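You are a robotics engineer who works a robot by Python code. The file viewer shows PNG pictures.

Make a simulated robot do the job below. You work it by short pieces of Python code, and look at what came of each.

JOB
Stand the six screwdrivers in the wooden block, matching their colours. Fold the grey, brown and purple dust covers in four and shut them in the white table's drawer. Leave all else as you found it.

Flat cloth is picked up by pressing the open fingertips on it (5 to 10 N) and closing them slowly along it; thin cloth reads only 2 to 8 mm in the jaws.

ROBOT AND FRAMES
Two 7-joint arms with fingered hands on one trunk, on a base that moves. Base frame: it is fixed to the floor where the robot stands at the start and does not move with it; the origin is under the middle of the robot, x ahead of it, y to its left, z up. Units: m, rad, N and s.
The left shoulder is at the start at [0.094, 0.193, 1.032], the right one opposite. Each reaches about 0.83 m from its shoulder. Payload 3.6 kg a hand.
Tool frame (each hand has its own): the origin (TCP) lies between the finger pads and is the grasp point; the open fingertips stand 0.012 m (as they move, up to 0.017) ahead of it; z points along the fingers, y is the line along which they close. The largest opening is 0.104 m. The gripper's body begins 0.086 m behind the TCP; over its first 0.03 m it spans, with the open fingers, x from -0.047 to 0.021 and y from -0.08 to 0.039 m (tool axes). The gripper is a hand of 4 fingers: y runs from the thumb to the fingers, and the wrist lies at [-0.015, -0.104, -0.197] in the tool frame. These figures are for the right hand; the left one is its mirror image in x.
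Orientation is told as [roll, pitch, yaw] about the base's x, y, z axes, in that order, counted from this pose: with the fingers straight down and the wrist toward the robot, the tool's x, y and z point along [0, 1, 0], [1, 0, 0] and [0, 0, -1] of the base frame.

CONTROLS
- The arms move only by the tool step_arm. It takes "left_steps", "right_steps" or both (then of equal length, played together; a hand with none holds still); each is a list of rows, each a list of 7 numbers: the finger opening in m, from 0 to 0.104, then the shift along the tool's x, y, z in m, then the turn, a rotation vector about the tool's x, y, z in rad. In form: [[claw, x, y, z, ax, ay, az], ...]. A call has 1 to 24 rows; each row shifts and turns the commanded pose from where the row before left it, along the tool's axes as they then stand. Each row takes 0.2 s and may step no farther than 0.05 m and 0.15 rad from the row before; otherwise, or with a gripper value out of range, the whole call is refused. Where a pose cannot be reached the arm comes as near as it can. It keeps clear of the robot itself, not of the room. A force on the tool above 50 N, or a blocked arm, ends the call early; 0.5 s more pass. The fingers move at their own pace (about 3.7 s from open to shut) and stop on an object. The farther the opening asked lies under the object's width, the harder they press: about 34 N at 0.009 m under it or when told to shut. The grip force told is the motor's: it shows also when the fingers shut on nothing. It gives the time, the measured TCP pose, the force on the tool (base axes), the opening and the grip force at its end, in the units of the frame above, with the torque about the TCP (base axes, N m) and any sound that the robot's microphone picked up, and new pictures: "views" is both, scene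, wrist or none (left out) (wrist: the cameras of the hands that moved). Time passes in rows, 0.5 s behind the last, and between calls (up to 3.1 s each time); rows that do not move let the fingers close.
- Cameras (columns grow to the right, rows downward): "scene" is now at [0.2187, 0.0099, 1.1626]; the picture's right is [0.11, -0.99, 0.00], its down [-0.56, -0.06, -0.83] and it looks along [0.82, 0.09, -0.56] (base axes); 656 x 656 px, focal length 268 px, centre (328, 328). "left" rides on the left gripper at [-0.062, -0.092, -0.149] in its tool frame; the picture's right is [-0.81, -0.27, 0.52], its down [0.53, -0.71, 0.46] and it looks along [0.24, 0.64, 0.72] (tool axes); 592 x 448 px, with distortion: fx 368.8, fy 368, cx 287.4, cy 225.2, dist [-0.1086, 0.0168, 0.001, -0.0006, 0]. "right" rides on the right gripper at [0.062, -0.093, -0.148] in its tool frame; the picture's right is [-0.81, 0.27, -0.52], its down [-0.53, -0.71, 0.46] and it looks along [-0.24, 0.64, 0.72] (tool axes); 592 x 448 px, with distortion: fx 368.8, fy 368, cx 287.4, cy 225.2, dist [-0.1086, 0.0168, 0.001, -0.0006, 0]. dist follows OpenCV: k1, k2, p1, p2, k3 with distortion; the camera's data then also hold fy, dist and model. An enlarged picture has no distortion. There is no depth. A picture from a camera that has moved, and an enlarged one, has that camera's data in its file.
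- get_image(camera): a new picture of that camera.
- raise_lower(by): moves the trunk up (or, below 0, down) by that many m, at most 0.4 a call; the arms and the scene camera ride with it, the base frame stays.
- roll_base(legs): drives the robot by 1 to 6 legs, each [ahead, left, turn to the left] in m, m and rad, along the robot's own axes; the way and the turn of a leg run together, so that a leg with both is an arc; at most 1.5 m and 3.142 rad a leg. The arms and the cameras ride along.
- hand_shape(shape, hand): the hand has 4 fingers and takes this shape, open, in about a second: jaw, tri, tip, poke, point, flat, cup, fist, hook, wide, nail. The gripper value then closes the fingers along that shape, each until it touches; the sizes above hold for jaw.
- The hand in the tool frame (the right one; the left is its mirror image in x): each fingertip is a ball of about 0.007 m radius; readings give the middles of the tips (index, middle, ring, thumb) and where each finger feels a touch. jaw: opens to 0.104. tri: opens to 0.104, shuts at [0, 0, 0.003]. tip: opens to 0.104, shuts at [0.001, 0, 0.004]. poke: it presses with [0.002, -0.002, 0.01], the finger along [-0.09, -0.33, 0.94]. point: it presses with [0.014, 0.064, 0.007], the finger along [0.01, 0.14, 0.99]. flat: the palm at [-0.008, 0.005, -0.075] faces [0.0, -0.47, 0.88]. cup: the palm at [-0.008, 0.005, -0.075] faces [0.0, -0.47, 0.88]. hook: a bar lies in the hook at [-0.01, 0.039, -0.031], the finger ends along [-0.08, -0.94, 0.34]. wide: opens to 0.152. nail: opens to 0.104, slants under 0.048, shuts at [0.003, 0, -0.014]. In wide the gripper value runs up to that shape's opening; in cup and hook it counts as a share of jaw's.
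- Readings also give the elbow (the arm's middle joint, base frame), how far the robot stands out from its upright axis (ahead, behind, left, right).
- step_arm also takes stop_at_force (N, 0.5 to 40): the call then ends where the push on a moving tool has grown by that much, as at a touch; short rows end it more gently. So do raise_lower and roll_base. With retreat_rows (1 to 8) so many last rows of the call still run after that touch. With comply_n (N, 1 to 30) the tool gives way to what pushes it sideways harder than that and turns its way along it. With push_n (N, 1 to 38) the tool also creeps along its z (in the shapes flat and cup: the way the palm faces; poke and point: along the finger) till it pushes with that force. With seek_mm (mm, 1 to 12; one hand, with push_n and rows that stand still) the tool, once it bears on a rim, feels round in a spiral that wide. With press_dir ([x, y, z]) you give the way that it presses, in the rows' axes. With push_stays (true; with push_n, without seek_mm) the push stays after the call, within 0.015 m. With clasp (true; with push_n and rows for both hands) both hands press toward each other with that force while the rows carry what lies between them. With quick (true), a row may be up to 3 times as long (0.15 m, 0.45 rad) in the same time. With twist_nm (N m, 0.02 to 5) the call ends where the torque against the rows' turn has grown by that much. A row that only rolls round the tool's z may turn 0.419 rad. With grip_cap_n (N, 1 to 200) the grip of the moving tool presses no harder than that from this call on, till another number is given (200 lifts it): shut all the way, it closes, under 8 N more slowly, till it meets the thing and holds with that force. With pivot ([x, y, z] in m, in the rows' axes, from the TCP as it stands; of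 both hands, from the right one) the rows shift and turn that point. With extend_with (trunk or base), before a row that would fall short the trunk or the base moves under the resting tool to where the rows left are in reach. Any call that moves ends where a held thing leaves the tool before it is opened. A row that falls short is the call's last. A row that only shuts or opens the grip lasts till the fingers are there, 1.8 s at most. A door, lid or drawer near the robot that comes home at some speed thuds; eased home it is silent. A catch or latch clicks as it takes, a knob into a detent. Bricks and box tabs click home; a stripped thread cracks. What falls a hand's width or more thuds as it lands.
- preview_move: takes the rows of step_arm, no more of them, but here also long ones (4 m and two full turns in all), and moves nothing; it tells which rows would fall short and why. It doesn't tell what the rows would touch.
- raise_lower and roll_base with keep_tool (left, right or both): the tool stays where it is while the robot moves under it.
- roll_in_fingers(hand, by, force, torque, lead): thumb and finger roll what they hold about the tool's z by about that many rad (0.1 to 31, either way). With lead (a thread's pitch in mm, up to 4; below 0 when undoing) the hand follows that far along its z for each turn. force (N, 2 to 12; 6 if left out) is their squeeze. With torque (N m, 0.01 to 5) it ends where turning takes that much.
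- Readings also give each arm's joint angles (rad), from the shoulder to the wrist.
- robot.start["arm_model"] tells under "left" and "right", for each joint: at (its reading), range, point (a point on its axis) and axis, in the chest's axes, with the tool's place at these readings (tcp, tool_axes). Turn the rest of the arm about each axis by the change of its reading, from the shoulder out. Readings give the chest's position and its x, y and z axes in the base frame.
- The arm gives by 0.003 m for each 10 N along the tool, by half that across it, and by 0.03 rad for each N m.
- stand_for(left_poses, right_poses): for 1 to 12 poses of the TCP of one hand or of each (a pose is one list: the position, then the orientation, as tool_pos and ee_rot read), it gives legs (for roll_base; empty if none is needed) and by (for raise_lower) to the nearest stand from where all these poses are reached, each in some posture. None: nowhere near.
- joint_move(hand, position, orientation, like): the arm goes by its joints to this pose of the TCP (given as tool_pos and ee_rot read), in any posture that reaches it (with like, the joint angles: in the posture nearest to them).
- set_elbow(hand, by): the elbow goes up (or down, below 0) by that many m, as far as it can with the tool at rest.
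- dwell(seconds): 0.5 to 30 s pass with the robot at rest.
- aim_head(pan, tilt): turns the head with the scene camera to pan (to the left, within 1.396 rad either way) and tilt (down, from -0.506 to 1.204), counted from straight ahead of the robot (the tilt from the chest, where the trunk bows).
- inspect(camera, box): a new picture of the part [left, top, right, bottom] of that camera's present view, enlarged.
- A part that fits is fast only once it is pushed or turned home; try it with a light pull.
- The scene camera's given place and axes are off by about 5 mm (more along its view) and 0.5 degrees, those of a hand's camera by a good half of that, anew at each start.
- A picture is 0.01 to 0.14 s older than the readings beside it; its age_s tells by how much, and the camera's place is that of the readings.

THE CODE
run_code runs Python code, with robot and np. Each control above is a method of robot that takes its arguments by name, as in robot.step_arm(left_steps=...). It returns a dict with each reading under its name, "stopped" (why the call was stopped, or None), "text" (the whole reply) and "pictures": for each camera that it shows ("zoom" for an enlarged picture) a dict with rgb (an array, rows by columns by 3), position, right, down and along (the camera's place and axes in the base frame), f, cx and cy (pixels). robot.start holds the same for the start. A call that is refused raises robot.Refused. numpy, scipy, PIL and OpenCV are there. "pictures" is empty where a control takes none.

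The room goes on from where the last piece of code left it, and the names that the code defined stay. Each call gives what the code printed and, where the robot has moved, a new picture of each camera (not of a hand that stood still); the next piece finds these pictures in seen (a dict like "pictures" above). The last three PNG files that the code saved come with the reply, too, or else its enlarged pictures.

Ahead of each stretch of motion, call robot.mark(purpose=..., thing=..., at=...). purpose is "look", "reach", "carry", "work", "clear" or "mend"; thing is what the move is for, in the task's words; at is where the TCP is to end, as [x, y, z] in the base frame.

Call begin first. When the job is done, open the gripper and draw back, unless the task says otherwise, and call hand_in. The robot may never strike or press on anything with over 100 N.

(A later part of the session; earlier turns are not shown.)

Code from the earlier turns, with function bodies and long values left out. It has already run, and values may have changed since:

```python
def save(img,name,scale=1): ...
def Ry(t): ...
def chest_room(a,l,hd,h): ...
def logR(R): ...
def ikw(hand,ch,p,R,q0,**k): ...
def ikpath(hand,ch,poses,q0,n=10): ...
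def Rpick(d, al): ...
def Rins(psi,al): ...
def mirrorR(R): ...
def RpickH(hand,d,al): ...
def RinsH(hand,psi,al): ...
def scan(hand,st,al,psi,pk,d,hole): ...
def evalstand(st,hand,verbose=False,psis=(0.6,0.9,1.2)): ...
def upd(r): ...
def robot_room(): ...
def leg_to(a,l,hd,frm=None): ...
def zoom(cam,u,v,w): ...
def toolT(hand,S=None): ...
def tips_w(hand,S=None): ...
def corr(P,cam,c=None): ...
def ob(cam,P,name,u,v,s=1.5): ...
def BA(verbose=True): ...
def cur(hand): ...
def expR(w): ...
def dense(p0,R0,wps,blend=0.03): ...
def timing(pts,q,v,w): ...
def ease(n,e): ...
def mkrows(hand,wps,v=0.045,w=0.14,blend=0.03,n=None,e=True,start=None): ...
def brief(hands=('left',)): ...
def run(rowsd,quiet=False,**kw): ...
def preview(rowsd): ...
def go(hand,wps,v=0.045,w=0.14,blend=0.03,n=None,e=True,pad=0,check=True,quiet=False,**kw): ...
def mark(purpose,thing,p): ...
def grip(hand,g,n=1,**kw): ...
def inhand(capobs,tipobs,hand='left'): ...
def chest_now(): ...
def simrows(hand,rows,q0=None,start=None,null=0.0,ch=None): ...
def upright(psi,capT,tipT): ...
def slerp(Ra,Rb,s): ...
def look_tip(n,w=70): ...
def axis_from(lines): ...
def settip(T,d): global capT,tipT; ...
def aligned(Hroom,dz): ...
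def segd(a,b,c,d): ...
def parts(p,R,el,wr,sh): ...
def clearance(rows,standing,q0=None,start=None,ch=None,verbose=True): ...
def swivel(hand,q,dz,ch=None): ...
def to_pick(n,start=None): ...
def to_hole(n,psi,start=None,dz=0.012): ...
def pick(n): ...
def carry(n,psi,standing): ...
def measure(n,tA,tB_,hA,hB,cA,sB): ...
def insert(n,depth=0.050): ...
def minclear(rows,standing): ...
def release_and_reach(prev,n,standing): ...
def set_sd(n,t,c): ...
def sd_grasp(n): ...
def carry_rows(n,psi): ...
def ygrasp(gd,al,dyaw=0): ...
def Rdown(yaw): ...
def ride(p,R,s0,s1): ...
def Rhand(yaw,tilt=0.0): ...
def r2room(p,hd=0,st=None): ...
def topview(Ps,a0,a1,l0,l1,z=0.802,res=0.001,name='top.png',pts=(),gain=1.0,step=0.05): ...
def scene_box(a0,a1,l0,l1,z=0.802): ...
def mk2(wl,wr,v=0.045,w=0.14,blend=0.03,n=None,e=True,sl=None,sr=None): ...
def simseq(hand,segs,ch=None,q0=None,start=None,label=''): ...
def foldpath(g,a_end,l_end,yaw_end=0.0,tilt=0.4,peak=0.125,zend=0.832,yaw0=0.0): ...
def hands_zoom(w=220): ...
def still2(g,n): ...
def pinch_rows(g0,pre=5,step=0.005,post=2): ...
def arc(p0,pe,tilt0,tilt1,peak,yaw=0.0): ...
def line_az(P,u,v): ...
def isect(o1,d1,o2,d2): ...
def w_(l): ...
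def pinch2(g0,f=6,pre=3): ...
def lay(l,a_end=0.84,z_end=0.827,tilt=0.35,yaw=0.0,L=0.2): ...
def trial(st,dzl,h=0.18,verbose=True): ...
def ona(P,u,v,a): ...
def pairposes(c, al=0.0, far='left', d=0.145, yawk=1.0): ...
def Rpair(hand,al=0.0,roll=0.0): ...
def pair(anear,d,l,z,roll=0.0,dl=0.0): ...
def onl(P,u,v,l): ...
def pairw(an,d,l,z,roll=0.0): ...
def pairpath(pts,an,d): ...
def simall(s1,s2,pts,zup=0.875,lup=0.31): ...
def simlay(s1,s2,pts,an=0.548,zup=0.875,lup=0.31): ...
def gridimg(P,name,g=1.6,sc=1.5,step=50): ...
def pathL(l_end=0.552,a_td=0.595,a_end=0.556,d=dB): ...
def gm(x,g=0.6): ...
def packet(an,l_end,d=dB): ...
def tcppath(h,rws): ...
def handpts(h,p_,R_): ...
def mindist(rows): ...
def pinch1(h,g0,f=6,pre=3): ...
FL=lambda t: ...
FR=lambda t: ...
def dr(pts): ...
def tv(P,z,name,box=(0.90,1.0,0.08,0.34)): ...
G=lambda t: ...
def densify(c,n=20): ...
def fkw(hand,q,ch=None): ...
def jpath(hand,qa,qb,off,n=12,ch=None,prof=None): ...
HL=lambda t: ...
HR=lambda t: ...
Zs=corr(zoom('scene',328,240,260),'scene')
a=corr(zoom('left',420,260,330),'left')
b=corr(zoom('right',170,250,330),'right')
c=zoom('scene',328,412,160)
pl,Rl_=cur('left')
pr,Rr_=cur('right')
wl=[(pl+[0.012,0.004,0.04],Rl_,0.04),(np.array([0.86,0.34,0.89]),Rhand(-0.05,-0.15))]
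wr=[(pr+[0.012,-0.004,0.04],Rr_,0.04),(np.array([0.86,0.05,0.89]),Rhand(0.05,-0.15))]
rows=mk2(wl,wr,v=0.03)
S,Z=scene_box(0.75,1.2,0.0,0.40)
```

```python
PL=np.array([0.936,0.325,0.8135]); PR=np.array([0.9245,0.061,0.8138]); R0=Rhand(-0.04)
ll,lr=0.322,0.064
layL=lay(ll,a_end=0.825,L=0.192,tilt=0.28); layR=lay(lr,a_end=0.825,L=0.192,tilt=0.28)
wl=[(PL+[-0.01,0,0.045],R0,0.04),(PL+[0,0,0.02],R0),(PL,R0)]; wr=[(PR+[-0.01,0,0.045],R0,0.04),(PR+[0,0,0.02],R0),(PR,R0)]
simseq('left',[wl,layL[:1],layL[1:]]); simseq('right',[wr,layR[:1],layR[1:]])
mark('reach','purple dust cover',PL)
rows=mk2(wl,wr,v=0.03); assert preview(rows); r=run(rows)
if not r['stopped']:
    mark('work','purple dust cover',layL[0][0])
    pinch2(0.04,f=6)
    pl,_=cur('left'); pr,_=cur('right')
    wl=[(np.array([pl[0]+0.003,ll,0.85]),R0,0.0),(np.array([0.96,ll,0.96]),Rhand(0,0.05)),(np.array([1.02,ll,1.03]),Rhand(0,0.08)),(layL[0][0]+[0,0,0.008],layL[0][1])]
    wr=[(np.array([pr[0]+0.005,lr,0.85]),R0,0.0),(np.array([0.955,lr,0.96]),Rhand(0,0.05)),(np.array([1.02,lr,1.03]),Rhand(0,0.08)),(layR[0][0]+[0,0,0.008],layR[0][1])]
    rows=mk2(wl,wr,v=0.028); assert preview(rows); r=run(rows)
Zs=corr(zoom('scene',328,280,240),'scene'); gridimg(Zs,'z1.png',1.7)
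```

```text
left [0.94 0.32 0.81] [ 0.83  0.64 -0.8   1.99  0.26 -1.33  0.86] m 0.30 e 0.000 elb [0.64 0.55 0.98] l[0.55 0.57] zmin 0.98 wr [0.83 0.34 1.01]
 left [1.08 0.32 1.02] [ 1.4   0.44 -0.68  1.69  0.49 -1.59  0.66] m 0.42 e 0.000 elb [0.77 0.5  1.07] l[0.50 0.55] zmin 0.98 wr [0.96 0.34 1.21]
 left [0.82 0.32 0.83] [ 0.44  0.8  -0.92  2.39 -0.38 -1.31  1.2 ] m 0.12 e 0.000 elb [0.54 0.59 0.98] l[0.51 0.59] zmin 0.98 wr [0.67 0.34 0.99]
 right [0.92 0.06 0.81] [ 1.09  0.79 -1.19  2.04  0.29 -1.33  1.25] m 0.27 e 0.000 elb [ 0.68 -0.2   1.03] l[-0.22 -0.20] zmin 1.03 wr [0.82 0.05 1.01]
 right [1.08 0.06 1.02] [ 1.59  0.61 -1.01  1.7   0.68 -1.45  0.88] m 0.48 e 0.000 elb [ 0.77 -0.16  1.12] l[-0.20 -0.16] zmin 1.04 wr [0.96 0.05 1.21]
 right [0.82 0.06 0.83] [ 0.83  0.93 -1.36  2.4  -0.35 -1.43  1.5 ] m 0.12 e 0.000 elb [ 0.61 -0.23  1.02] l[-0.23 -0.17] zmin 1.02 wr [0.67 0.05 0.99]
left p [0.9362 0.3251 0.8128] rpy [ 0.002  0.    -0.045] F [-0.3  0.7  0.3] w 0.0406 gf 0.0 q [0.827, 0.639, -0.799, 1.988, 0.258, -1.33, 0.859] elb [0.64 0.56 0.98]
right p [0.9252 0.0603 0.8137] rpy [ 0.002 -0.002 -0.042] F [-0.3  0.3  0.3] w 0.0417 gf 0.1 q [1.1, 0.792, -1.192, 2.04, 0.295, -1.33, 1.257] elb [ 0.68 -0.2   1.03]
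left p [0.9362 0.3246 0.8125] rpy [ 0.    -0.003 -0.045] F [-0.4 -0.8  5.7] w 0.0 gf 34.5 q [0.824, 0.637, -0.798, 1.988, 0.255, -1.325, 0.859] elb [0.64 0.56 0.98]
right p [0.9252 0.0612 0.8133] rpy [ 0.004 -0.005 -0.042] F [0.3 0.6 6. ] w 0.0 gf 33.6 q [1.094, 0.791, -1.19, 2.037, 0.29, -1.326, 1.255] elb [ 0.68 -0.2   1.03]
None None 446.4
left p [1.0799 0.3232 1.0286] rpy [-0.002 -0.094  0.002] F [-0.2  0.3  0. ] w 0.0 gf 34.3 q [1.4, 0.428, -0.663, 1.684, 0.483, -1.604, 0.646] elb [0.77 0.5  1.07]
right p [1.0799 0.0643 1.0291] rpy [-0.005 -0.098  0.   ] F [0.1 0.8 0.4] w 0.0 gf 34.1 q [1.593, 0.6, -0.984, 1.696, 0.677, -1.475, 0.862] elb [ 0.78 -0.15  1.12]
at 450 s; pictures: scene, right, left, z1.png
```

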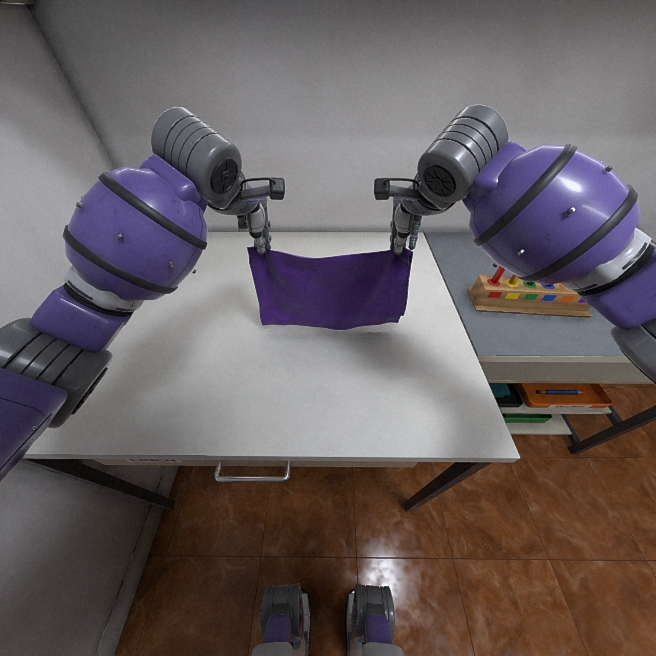

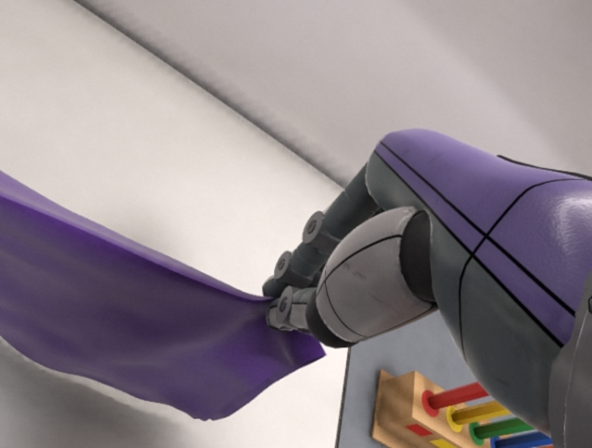

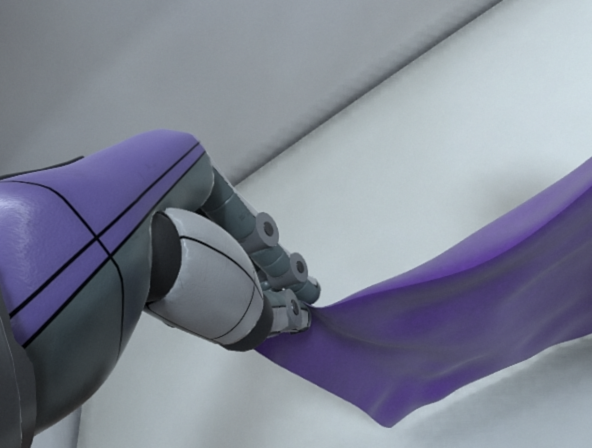

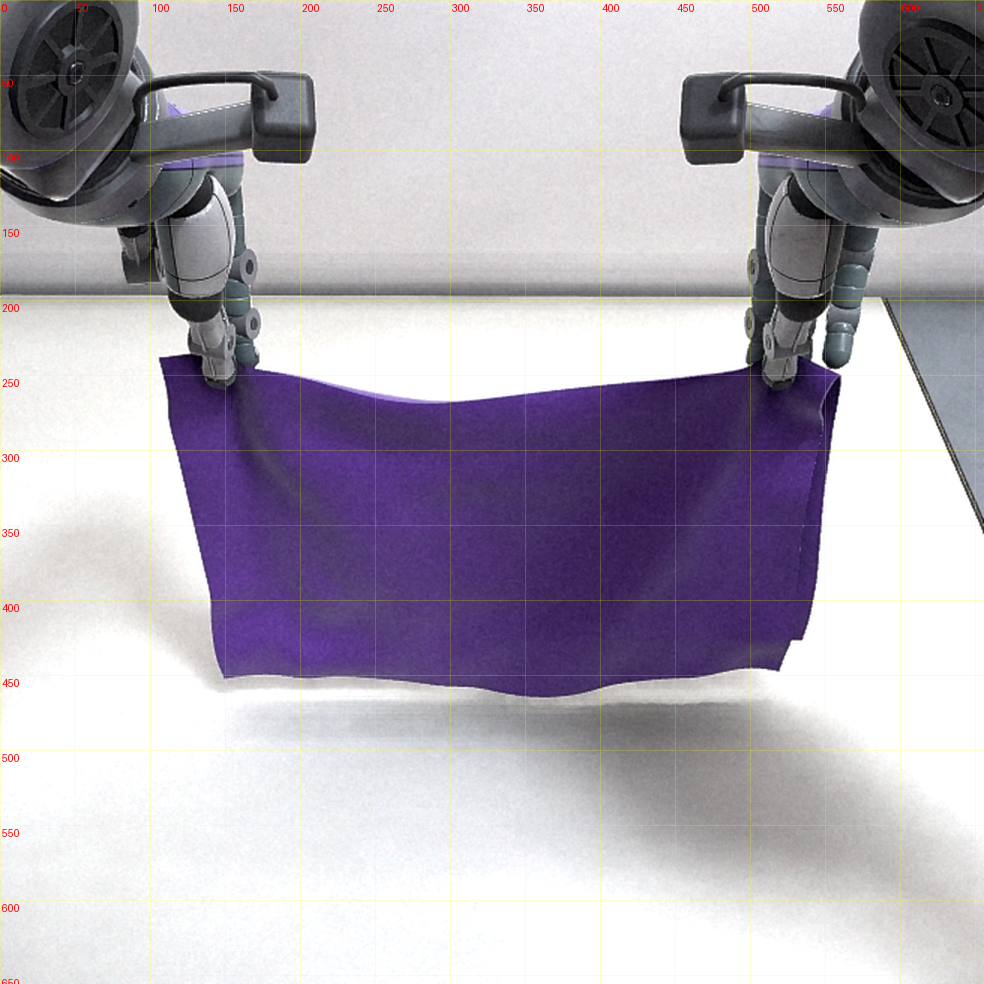

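```python
wl=[(p_+[0,0.003,0],R_,0.0) for p_,R_ in layL[1:]]; wr=[(p_+[0,-0.002,0],R_,0.0) for p_,R_ in layR[1:]]
mark('work','purple dust cover',wl[-1][0])
rows=mk2(wl,wr,v=0.028); assert preview(rows); r=run(rows)
S,Z=scene_box(0.77,1.05,0.0,0.40)
topview([S,Z],0.74,1.08,-0.05,0.45,z=0.805,res=0.0005,name='top.png',gain=1.5)
```

```text
left p [0.8257 0.3246 0.8261] rpy [-0.    -0.283  0.005] F [ 0.  -0.1  0.6] w 0.0 gf 33.9 q [0.426, 0.803, -0.904, 2.389, -0.384, -1.3, 1.197] elb [0.53 0.59 0.98]
right p [0.8245 0.0621 0.8274] rpy [ 0.002 -0.276 -0.003] F [-0.1  0.7  0.6] w 0.0 gf 33.9 q [0.808, 0.934, -1.333, 2.403, -0.347, -1.421, 1.485] elb [ 0.61 -0.23  1.02]
at 453 s; pictures: scene, right, left, top.png
```

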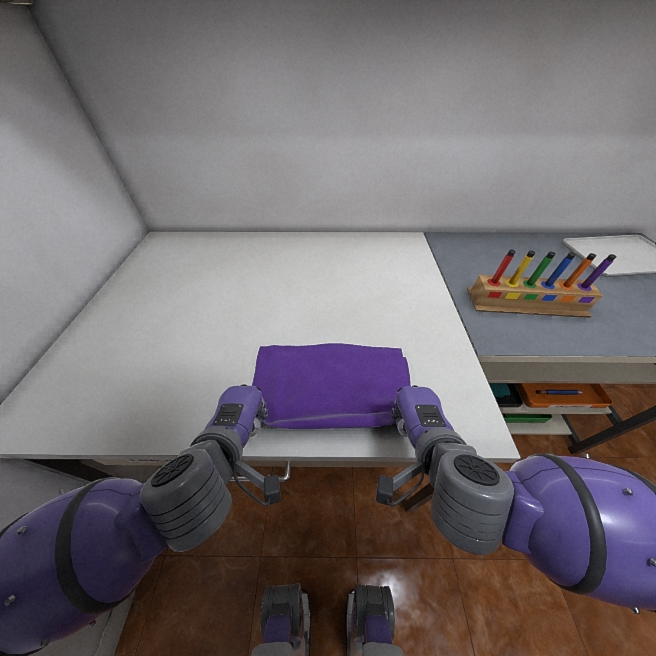

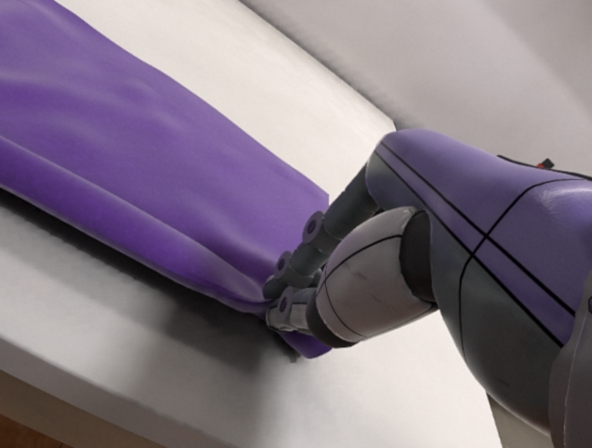

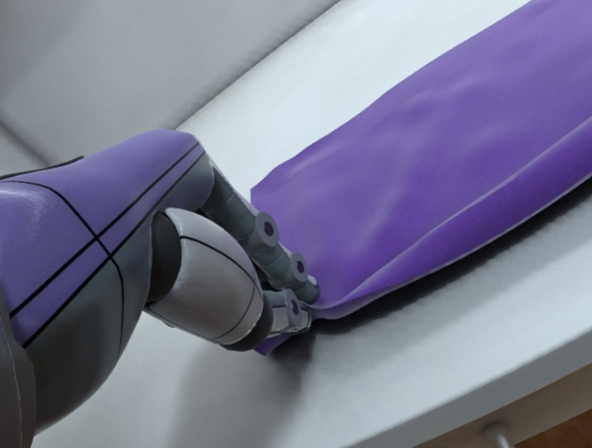

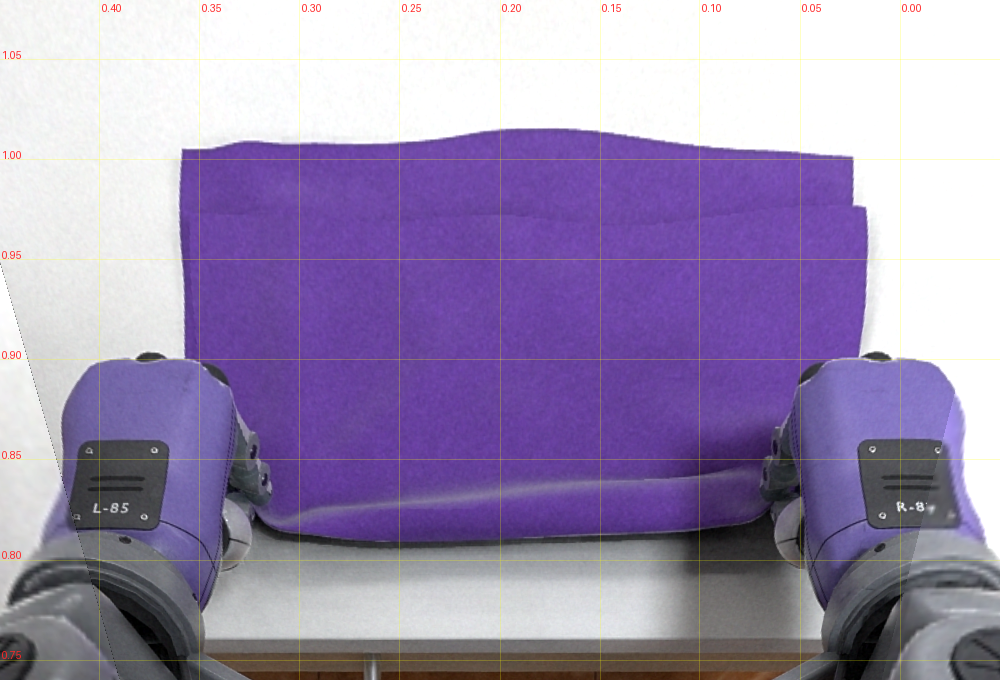

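```python
pl,_=cur('left'); pr,_=cur('right'); Rt=Rhand(0,0.1)
mark('work','purple dust cover',[0.80,pl[1],0.824])
rows=mk2([(np.array([0.80,pl[1],0.824]),Rt,0.0)],[(np.array([0.80,pr[1],0.824]),Rt,0.0)],v=0.02); assert preview(rows); run(rows,quiet=True)
run(still2(0.04,1),quiet=True)
R0=Rhand(0)
wl=[(np.array([0.803,pl[1],0.862]),Rt,0.04),(np.array([0.895,0.295,0.85]),R0),(np.array([0.90,0.295,0.8165]),R0)]
wr=[(np.array([0.803,pr[1],0.862]),Rt,0.04),(np.array([0.895,0.092,0.85]),R0),(np.array([0.90,0.092,0.8165]),R0)]
mark('work','purple dust cover',[0.92,0.295,0.815])
rows=mk2(wl,wr,v=0.028,blend=0.02); assert preview(rows); r=run(rows)
S,Z=scene_box(0.77,1.05,0.0,0.40)
topview([S,Z],0.74,1.08,-0.05,0.45,z=0.805,res=0.0005,name='top.png',gain=1.5)
```

```text
PREVIEW left hand would fall short: row 2 (row 2: joint 4 at its end (1 is at the shoulder); short by 0.005 m and 0.0 rad; another posture of the arm reaches the last pose; with extend_with the robot looks for a place from which the rows are in reach)
right hand would fall short: row 2 (row 2: joint 4 at its end (1 is at the shoulder); short by 0.009 m and 0.0 rad; another posture of the arm reaches the last pose; with extend_with the robot looks for a place from which the rows are in reach)
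left fingertips at the last pose, as now bent (base frame): [[0.969, -0.07, 0.814], [0.974, -0.053, 0.813], [0.948, -0.026, 0.872], [0.92, -0.042, 0.814]]
right fingertips at the last pose, as now bent (base frame): [[0.899, -0.246, 0.813], [0.893, -0.262, 0.813], [0.887, -0.276, 0.817], [0.845, -0.231, 0.814]]
Traceback (most recent call last):
  File "code169", line 9, in <module>
    rows=mk2(wl,wr,v=0.028,blend=0.02); assert preview(rows); r=run(rows)
                                               ~~~~~~~^^^^^^
AssertionError
at 456 s; pictures: scene, right, left
```

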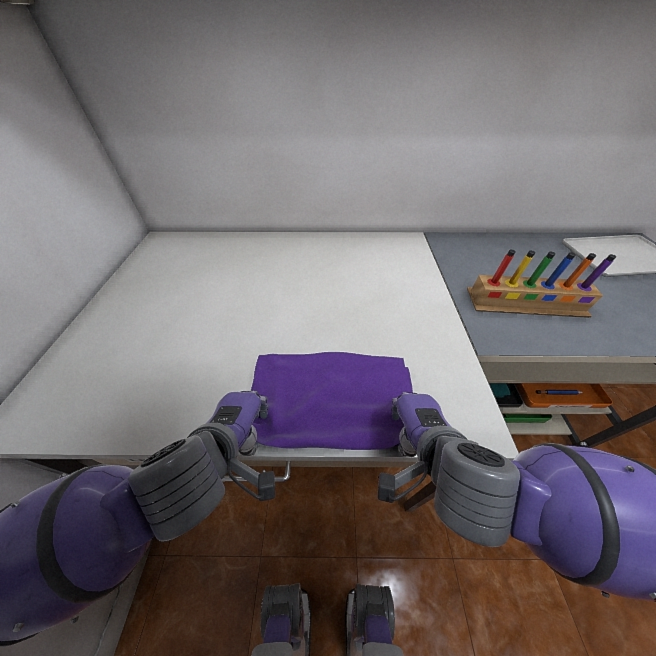

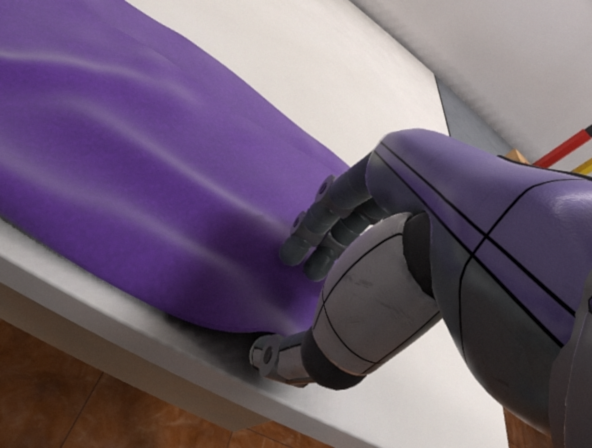

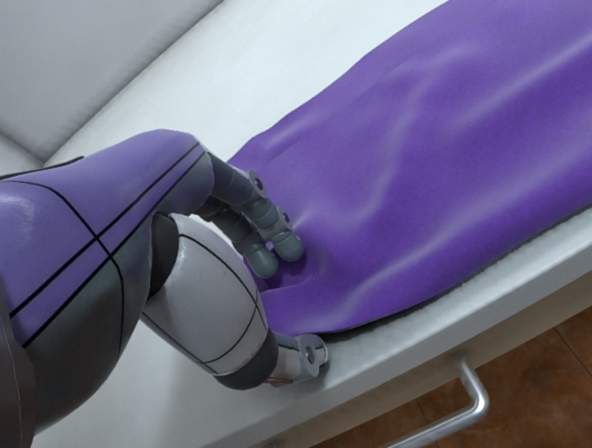

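```python
wl=[(np.array([0.808,pl[1],0.865]),Rhand(0,-0.08),0.04),(np.array([0.895,0.295,0.855]),R0),(np.array([0.90,0.295,0.8165]),R0)]
wr=[(np.array([0.808,pr[1],0.865]),Rhand(0,-0.08),0.04),(np.array([0.895,0.092,0.855]),R0),(np.array([0.90,0.092,0.8165]),R0)]
rows=mk2(wl,wr,v=0.028,blend=0.02); assert preview(rows); r=run(rows)
S,Z=scene_box(0.77,1.05,0.0,0.40)
topview([S,Z],0.74,1.08,-0.05,0.45,z=0.805,res=0.0005,name='top.png',gain=1.5)
```

```text
left p [0.9    0.2956 0.8159] rpy [ 0.007 -0.002  0.006] F [0.  0.4 0.1] w 0.0421 gf 0.0 q [0.766, 0.572, -0.838, 2.098, 0.122, -1.471, 0.951] elb [0.63 0.54 0.96]
right p [0.8999 0.0918 0.8161] rpy [-0.004  0.002  0.004] F [-0.   0.6  0.2] w 0.0406 gf 0.0 q [1.061, 0.733, -1.201, 2.105, 0.241, -1.415, 1.251] elb [ 0.68 -0.19  1.02]
at 458 s; pictures: scene, right, left, top.png
```

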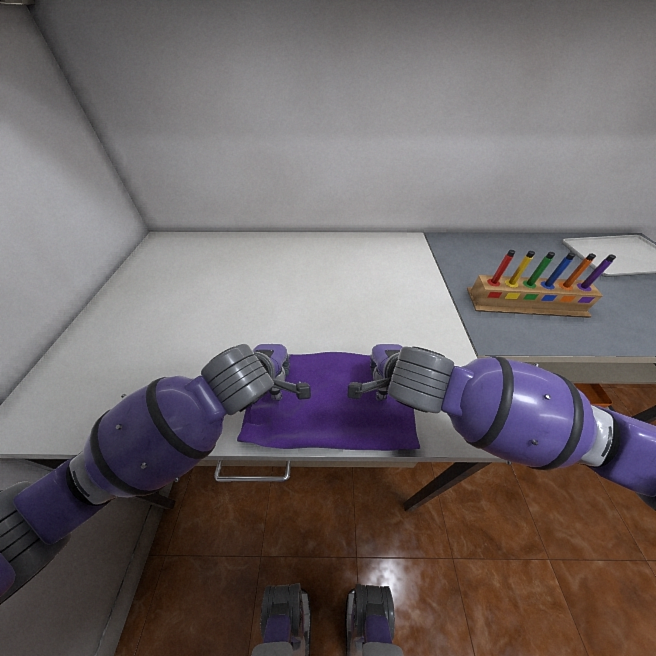

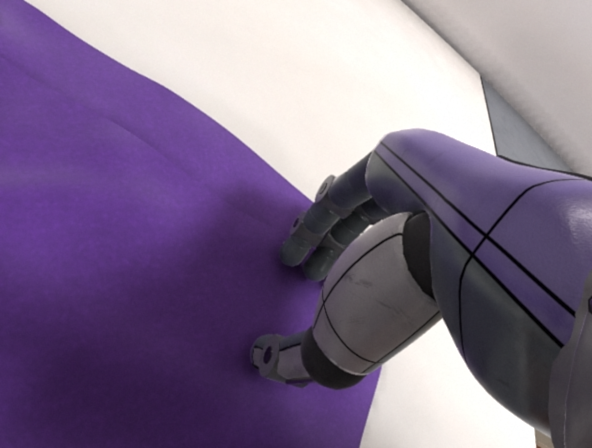

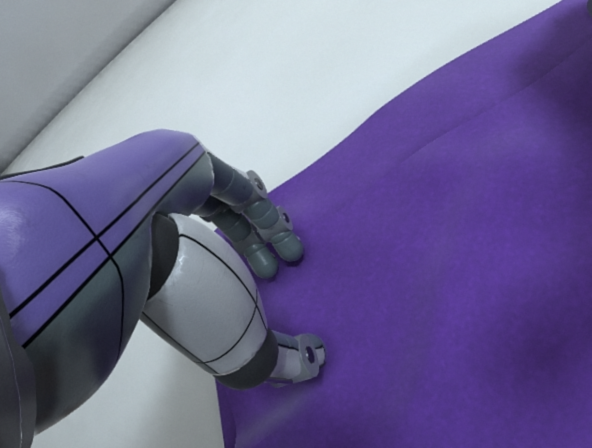

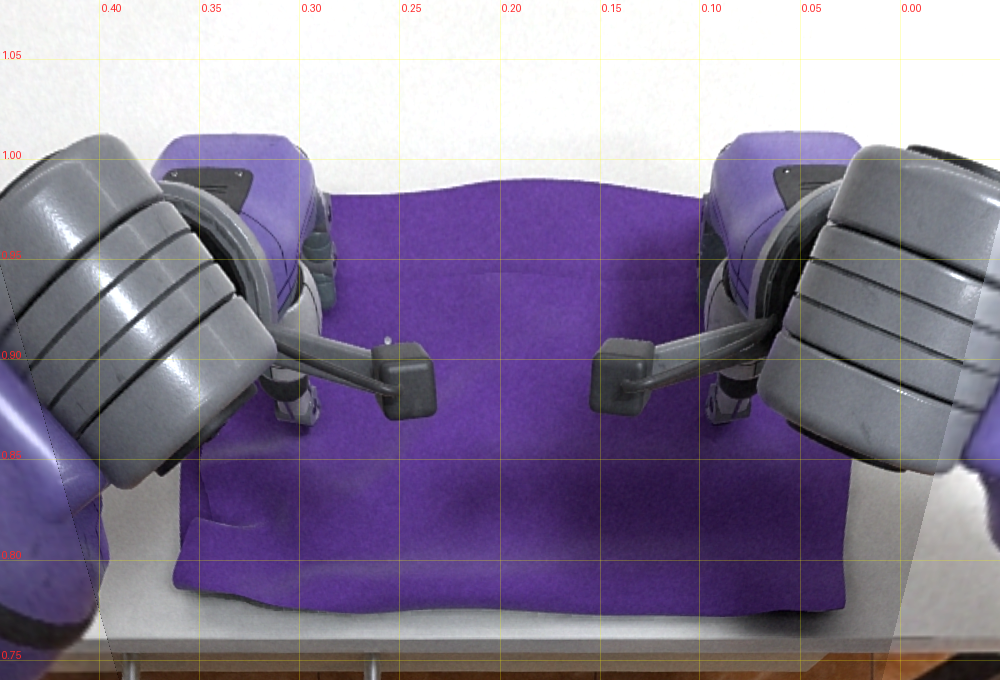

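```python
rw=[[0.04,0,0,0,0,0,0]]*3+[[0.04,0,0.0055,0,0,0,0]]*4
r=run({'left':rw,'right':rw},push_n=2.5)
mark('clear','purple dust cover',[0.925,0.34,0.89])
pl,_=cur('left'); pr,_=cur('right')
wl=[(pl+[0,0,0.035],R0,0.04),(np.array([0.925,0.345,0.89]),Rhand(0,0.2),0.023)]
wr=[(pr+[0,0,0.035],R0,0.04),(np.array([0.925,0.03,0.90]),Rhand(0.5,0.0))]
rows=mk2(wl,wr,v=0.03); assert preview(rows); r=run(rows)
S,Z=scene_box(0.77,1.05,0.0,0.40)
topview([S,Z],0.74,1.08,-0.05,0.45,z=0.805,res=0.0005,name='top.png',gain=1.5)
```

```text
left p [0.9224 0.2957 0.8134] rpy [ 0.003 -0.005  0.006] F [-1.1  0.1  3.8] w 0.0398 gf 0.1 q [0.805, 0.546, -0.826, 2.016, 0.145, -1.431, 0.922] elb [0.64 0.53 0.96]
right p [0.9216 0.0923 0.8133] rpy [-0.002  0.002  0.005] F [-0.9  0.8  3.3] w 0.0402 gf 0.0 q [1.086, 0.705, -1.183, 2.025, 0.267, -1.374, 1.213] elb [ 0.69 -0.18  1.02]
left p [0.9246 0.3453 0.8887] rpy [-0.002 -0.199 -0.003] F [-0.2  0.3  0. ] w 0.0226 gf 0.0 q [0.752, 0.747, -0.705, 2.269, 0.14, -1.391, 0.942] elb [0.61 0.58 0.99]
right p [0.9256 0.0297 0.8991] rpy [-0.002 -0.002  0.496] F [-0.3  0.5  0.2] w 0.0402 gf 0.0 q [1.262, 1.063, -1.107, 2.126, 0.843, -1.021, 0.586] elb [ 0.66 -0.26  1.1 ]
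at 462 s; pictures: scene, right, left, top.png
```

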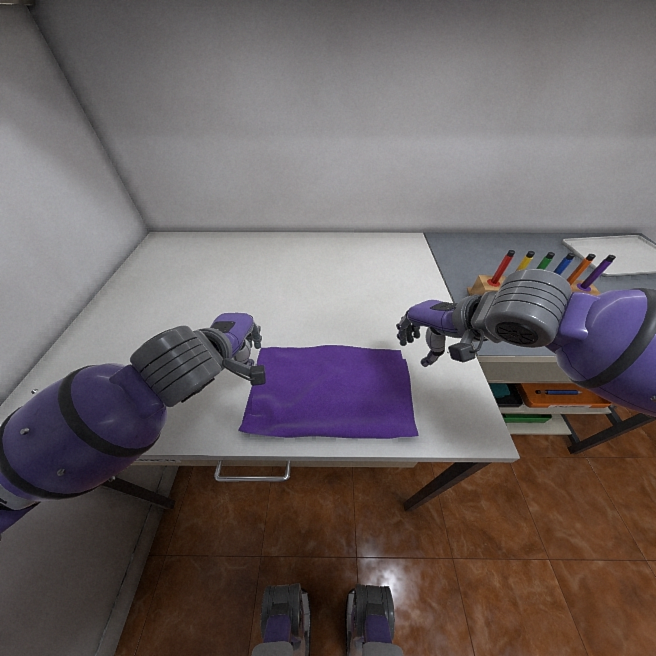

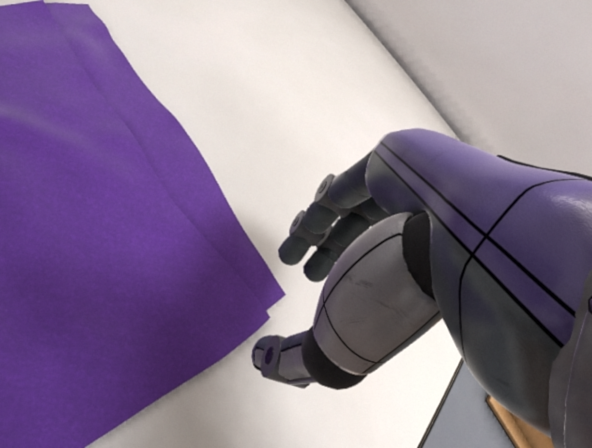

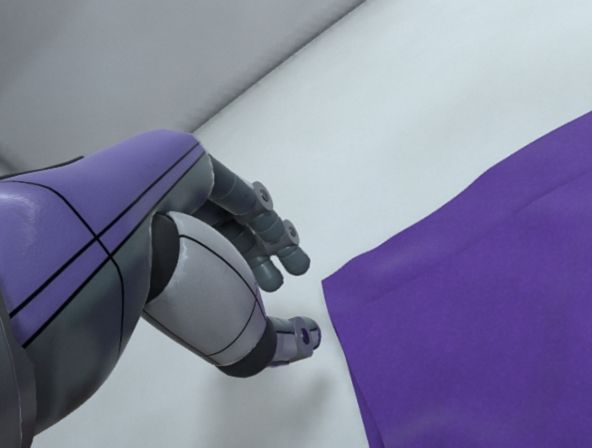

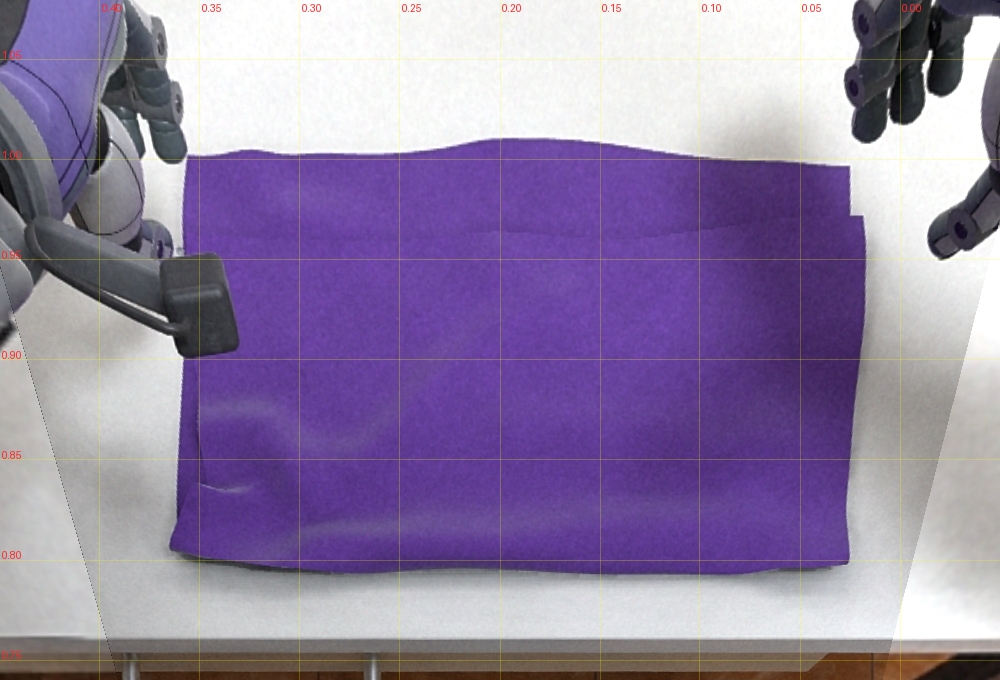

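```python
GL=lambda t:Ry(-t)@Rhand(-np.pi/2); GR=lambda t:Ry(-t)@Rhand(np.pi/2)
PL=np.array([0.984,0.327,0.8135]); PR=np.array([0.987,0.054,0.8138])
s0=robot_room(); s1=(0.37,0.19,0.0)
for h,Pp,Gf,l_ in (('left',PL,GL,0.314),('right',PR,GR,0.066)):
    q,st=simseq(h,[[(Pp+[-0.01,0,0.05],Gf(0)),(Pp,Gf(0))],[(np.array([0.99,l_,0.9]),Gf(0.2)),(np.array([1.11,l_,1.21]),Gf(0.75))]])
    st=ride(*st,s0,s1)
    simseq(h,[[(np.array([0.99,l_,1.18]),Gf(0.7)),(np.array([0.77,l_,0.96]),Gf(0.4))],[(np.array([0.88,l_,0.92]),Gf(0.3)),(np.array([0.955,l_,0.824]),Gf(0.15))]],ch=chest_room(*s1,0.18),q0=q,start=st)
```

```text
left [0.98 0.33 0.81] [ 1.31  0.6  -1.02  1.22  1.62 -1.22 -1.22] m 0.26 e 0.000 elb [0.73 0.54 1.05] l[0.54 0.62] zmin 1.00 wr [1.   0.43 1.01]
 left [1.11 0.31 1.21] [ 1.88  0.6  -0.84  1.4   1.46 -1.27 -1.13] m 0.74 e 0.000 elb [0.79 0.55 1.2 ] l[0.55 0.58] zmin 1.06 wr [0.99 0.42 1.36]
 left [0.77 0.31 0.96] [ 1.2   1.15 -0.91  2.35  1.3  -0.97 -0.63] m 0.16 e 0.000 elb [0.55 0.66 1.11] l[0.56 0.66] zmin 1.11 wr [0.71 0.42 1.15]
 left [0.96 0.31 0.82] [ 1.38  0.52 -1.02  1.08  1.59 -1.14 -1.34] m 0.27 e 0.000 elb [0.67 0.52 1.06] l[0.52 0.65] zmin 1.06 wr [0.94 0.42 1.02]
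 right [0.99 0.05 0.81] [ 1.4   0.66 -1.2   1.22  1.76 -1.13 -1.25] m 0.42 e 0.000 elb [ 0.74 -0.17  1.07] l[-0.26 -0.17] zmin 1.07 wr [ 1.   -0.05  1.01]
 right [1.11 0.07 1.21] [ 1.96  0.69 -1.    1.42  1.57 -1.17 -1.12] m 0.84 e 0.000 elb [ 0.78 -0.18  1.22] l[-0.21 -0.18] zmin 1.08 wr [ 0.99 -0.04  1.36]
 right [0.77 0.07 0.96] [ 1.42  1.2  -1.17  2.35  1.32 -0.87 -0.6 ] m 0.16 e 0.000 elb [ 0.55 -0.28  1.14] l[-0.28 -0.19] zmin 1.14 wr [ 0.71 -0.04  1.15]
 right [0.96 0.07 0.82] [ 1.47  0.56 -1.21  1.08  1.74 -1.05 -1.35] m 0.27 e 0.000 elb [ 0.68 -0.14  1.08] l[-0.27 -0.14] zmin 1.08 wr [ 0.94 -0.04  1.02]
at 462 s; pictures: none, as the robot has not moved
```

```python
mark('mend','purple dust cover',PL)
wl=[(PL+[-0.01,0,0.05],Ry(-0.03)@Rhand(-1.35),0.032),(PL+[0,0,0.02],GL(0)),(PL,GL(0))]
wr=[(PR+[-0.01,0,0.05],Rhand(1.4),0.032),(PR+[0,0,0.02],GR(0)),(PR,GR(0))]
rows=mk2(wl,wr,v=0.03); assert preview(rows); r=run(rows)
a=corr(zoom('left',330,320,260),'left'); b=corr(zoom('right',260,320,260),'right'); save(np.hstack([gm(a['rgb'],0.7),gm(b['rgb'],0.7)]),'hands.png',1.2)
```

```text
left p [0.9839 0.327  0.8132] rpy [-0.007  0.002 -1.572] F [-0.2  0.6  0.1] w 0.0324 gf 0.1 q [1.283, 0.579, -0.96, 1.216, 1.578, -1.257, -1.222] elb [0.73 0.54 1.04]
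right p [0.9866 0.054  0.8134] rpy [ 0.004 -0.004  1.571] F [-0.1  0.4  0.3] w 0.0289 gf 0.0 q [1.388, 0.653, -1.175, 1.218, 1.749, -1.141, -1.248] elb [ 0.74 -0.17  1.07]
at 465 s; pictures: scene, right, left, hands.png
```

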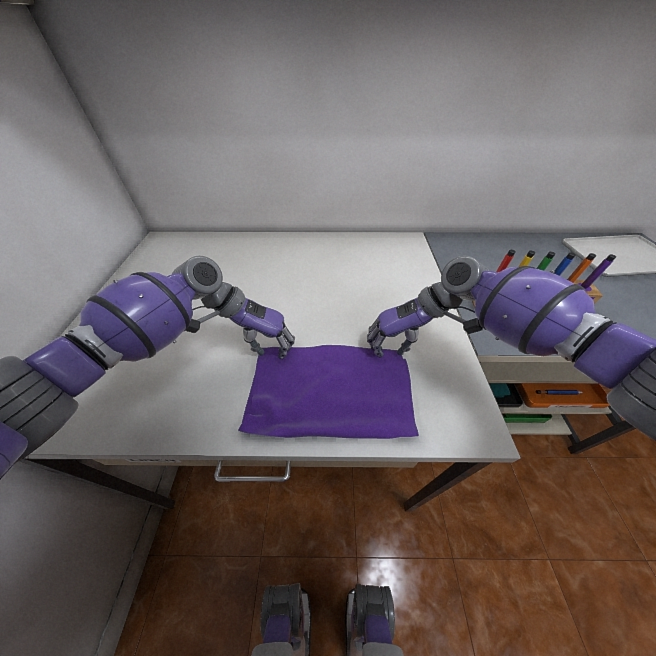

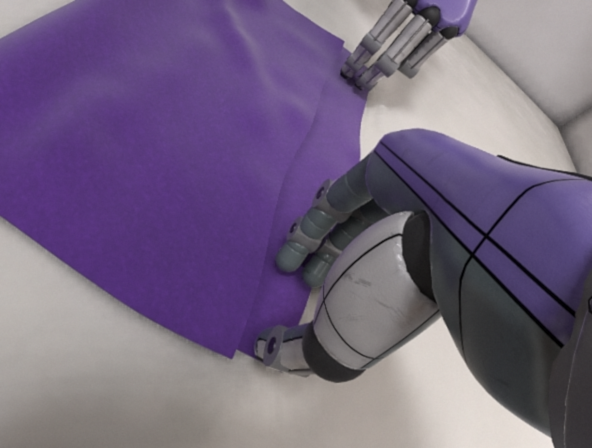

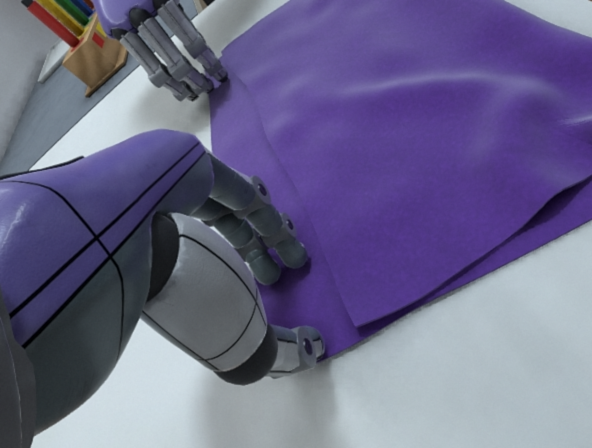

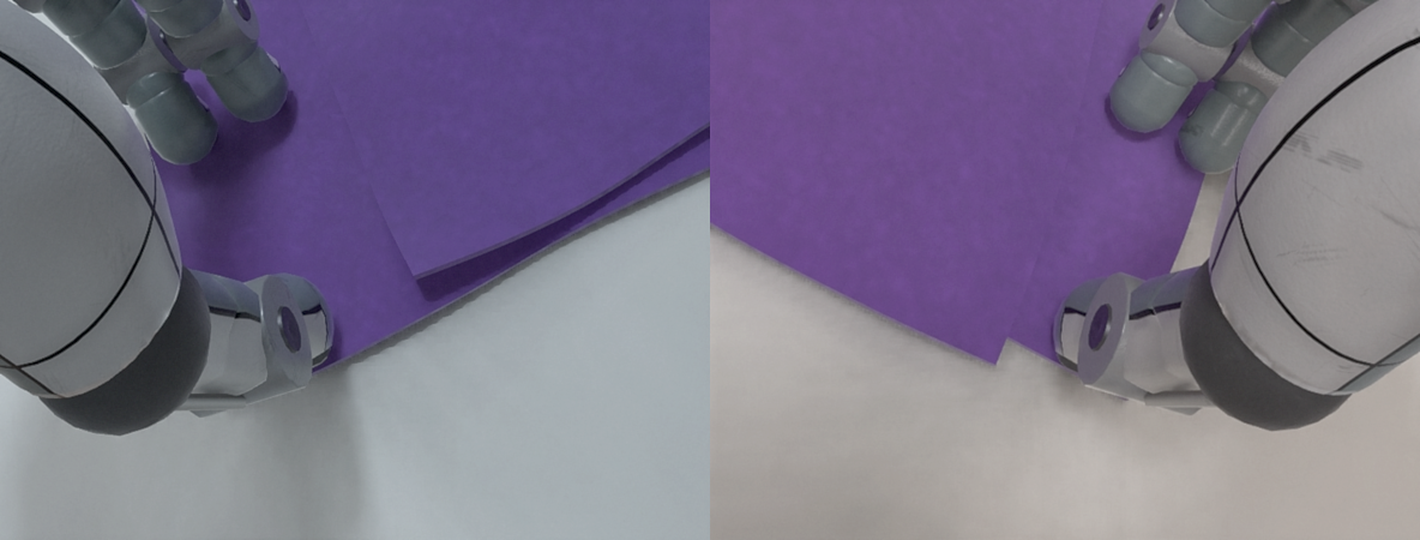

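```python
rw=[[0.032,0,0,0,0,0,0]]*3+[[0.0,0,0.0026,0,0,0,0]]*5+[[0.0,0,0,0,0,0,0]]
r=run({'left':rw,'right':rw},push_n=5.5)
pl,_=cur('left'); pr,_=cur('right')
if not r['stopped']:
    wl=[(pl+[0,-0.001,0.03],GL(0.03),0.0),(np.array([0.988,pl[1]-0.001,0.885]),GL(0.2))]; wr=[(pr+[0,0.001,0.03],GR(0.03),0.0),(np.array([0.988,pr[1]+0.001,0.885]),GR(0.2))]
    r=run(mk2(wl,wr,v=0.028))
hands_zoom(300)
```

```text
left p [0.9845 0.3124 0.8133] rpy [-0.003 -0.002 -1.571] F [-0.8 -2.4  6.5] w 0.0 gf 0.0 q [1.285, 0.555, -0.967, 1.222, 1.56, -1.243, -1.197] elb [0.74 0.53 1.04]
right p [0.9866 0.0685 0.8133] rpy [ 0.002 -0.005  1.573] F [-0.9  3.   4.7] w 0.0 gf 34.0 q [1.388, 0.628, -1.178, 1.223, 1.728, -1.129, -1.218] elb [ 0.75 -0.16  1.07]
left p [0.987  0.3129 0.8821] rpy [ 0.201  0.003 -1.571] F [-0.3 -1.7 -0.2] w 0.0 gf 33.6 q [1.279, 0.698, -0.913, 1.569, 1.466, -1.175, -1.051] elb [0.72 0.57 1.06]
right p [0.9877 0.0692 0.8827] rpy [-0.201  0.005  1.575] F [-0.4  2.5  0. ] w 0.0 gf 33.6 q [1.417, 0.787, -1.136, 1.576, 1.597, -1.042, -1.051] elb [ 0.73 -0.2   1.09]
at 469 s; pictures: scene, right, left, hands.png
```

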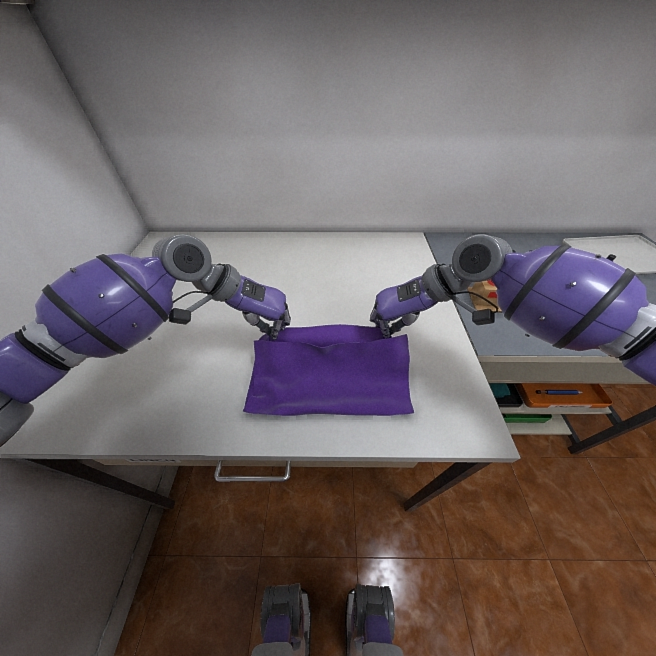

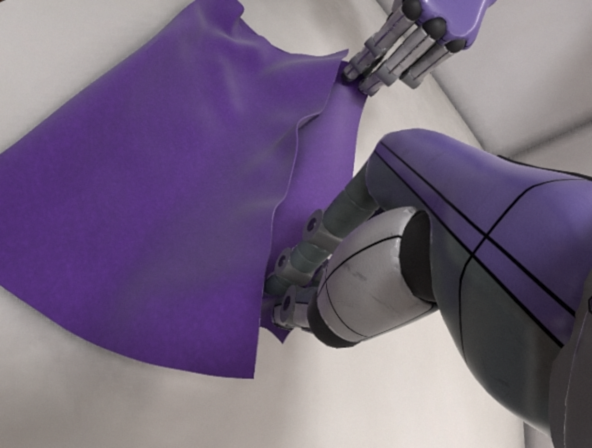

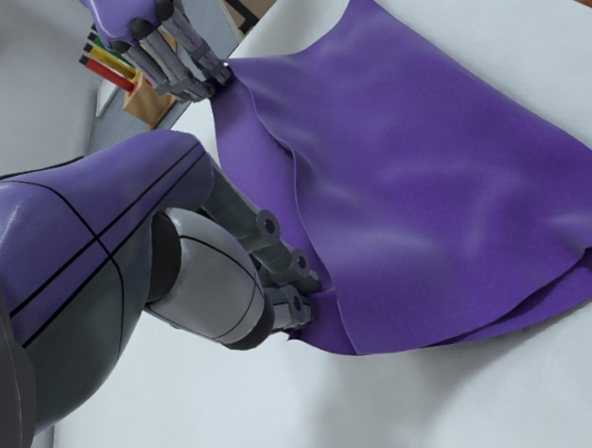

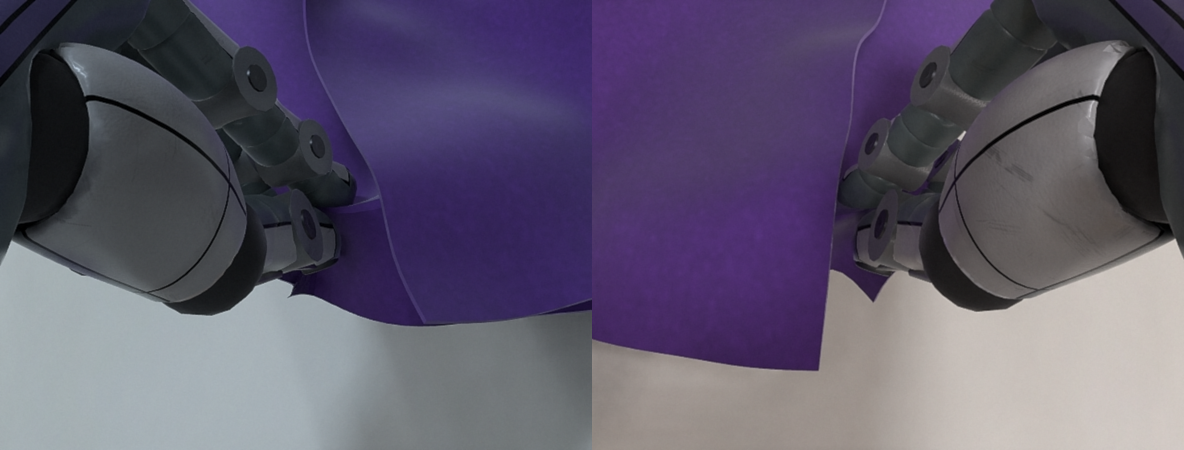

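```python
pl,_=cur('left'); pr,_=cur('right'); ll=pl[1]-0.0015; lr=pr[1]+0.0015
mark('mend','purple dust cover',[1.02,ll,1.215])
wl=[(np.array([1.0,ll,1.03]),GL(0.5),0.0),(np.array([1.11,ll,1.215]),GL(0.75))]; wr=[(np.array([1.0,lr,1.03]),GR(0.5),0.0),(np.array([1.11,lr,1.215]),GR(0.75))]
rows=mk2(wl,wr,v=0.035,blend=0.06); assert preview(rows); r=run(rows)
r=upd(robot.roll_base(legs=[leg_to(0.37,0.19,0.0)])); print(r['stopped'],robot_room()); brief(('left','right'))
Zs=corr(zoom('scene',328,240,280),'scene'); gridimg(Zs,'z1.png',1.7)
```

```text
left p [1.1109 0.3114 1.2148] rpy [ 0.749  0.    -1.572] F [-0.1 -0.9 -0.3] w 0.0 gf 33.9 q [1.855, 0.557, -0.761, 1.391, 1.403, -1.321, -1.133] elb [0.79 0.53 1.19]
right p [1.1111 0.0697 1.2144] rpy [-0.743 -0.002  1.569] F [ 0.2  2.5 -0.1] w 0.0 gf 34.3 q [1.948, 0.653, -0.944, 1.4, 1.534, -1.213, -1.117] elb [ 0.78 -0.17  1.22]
None [0.367  0.1879 0.001 ]
left p [1.0195 0.3034 1.215 ] rpy [ 0.75   0.    -1.579] F [-0.3 -1.4 -0.3] w 0.0 gf 33.4 q [1.854, 0.557, -0.761, 1.391, 1.403, -1.321, -1.133] elb [0.7  0.53 1.19]
right p [1.0176 0.0617 1.2149] rpy [-0.745 -0.002  1.561] F [-0.2  2.4 -0.2] w 0.0 gf 34.1 q [1.946, 0.654, -0.944, 1.403, 1.534, -1.213, -1.115] elb [ 0.69 -0.17  1.22]
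at 474 s; pictures: scene, right, left, z1.png
```

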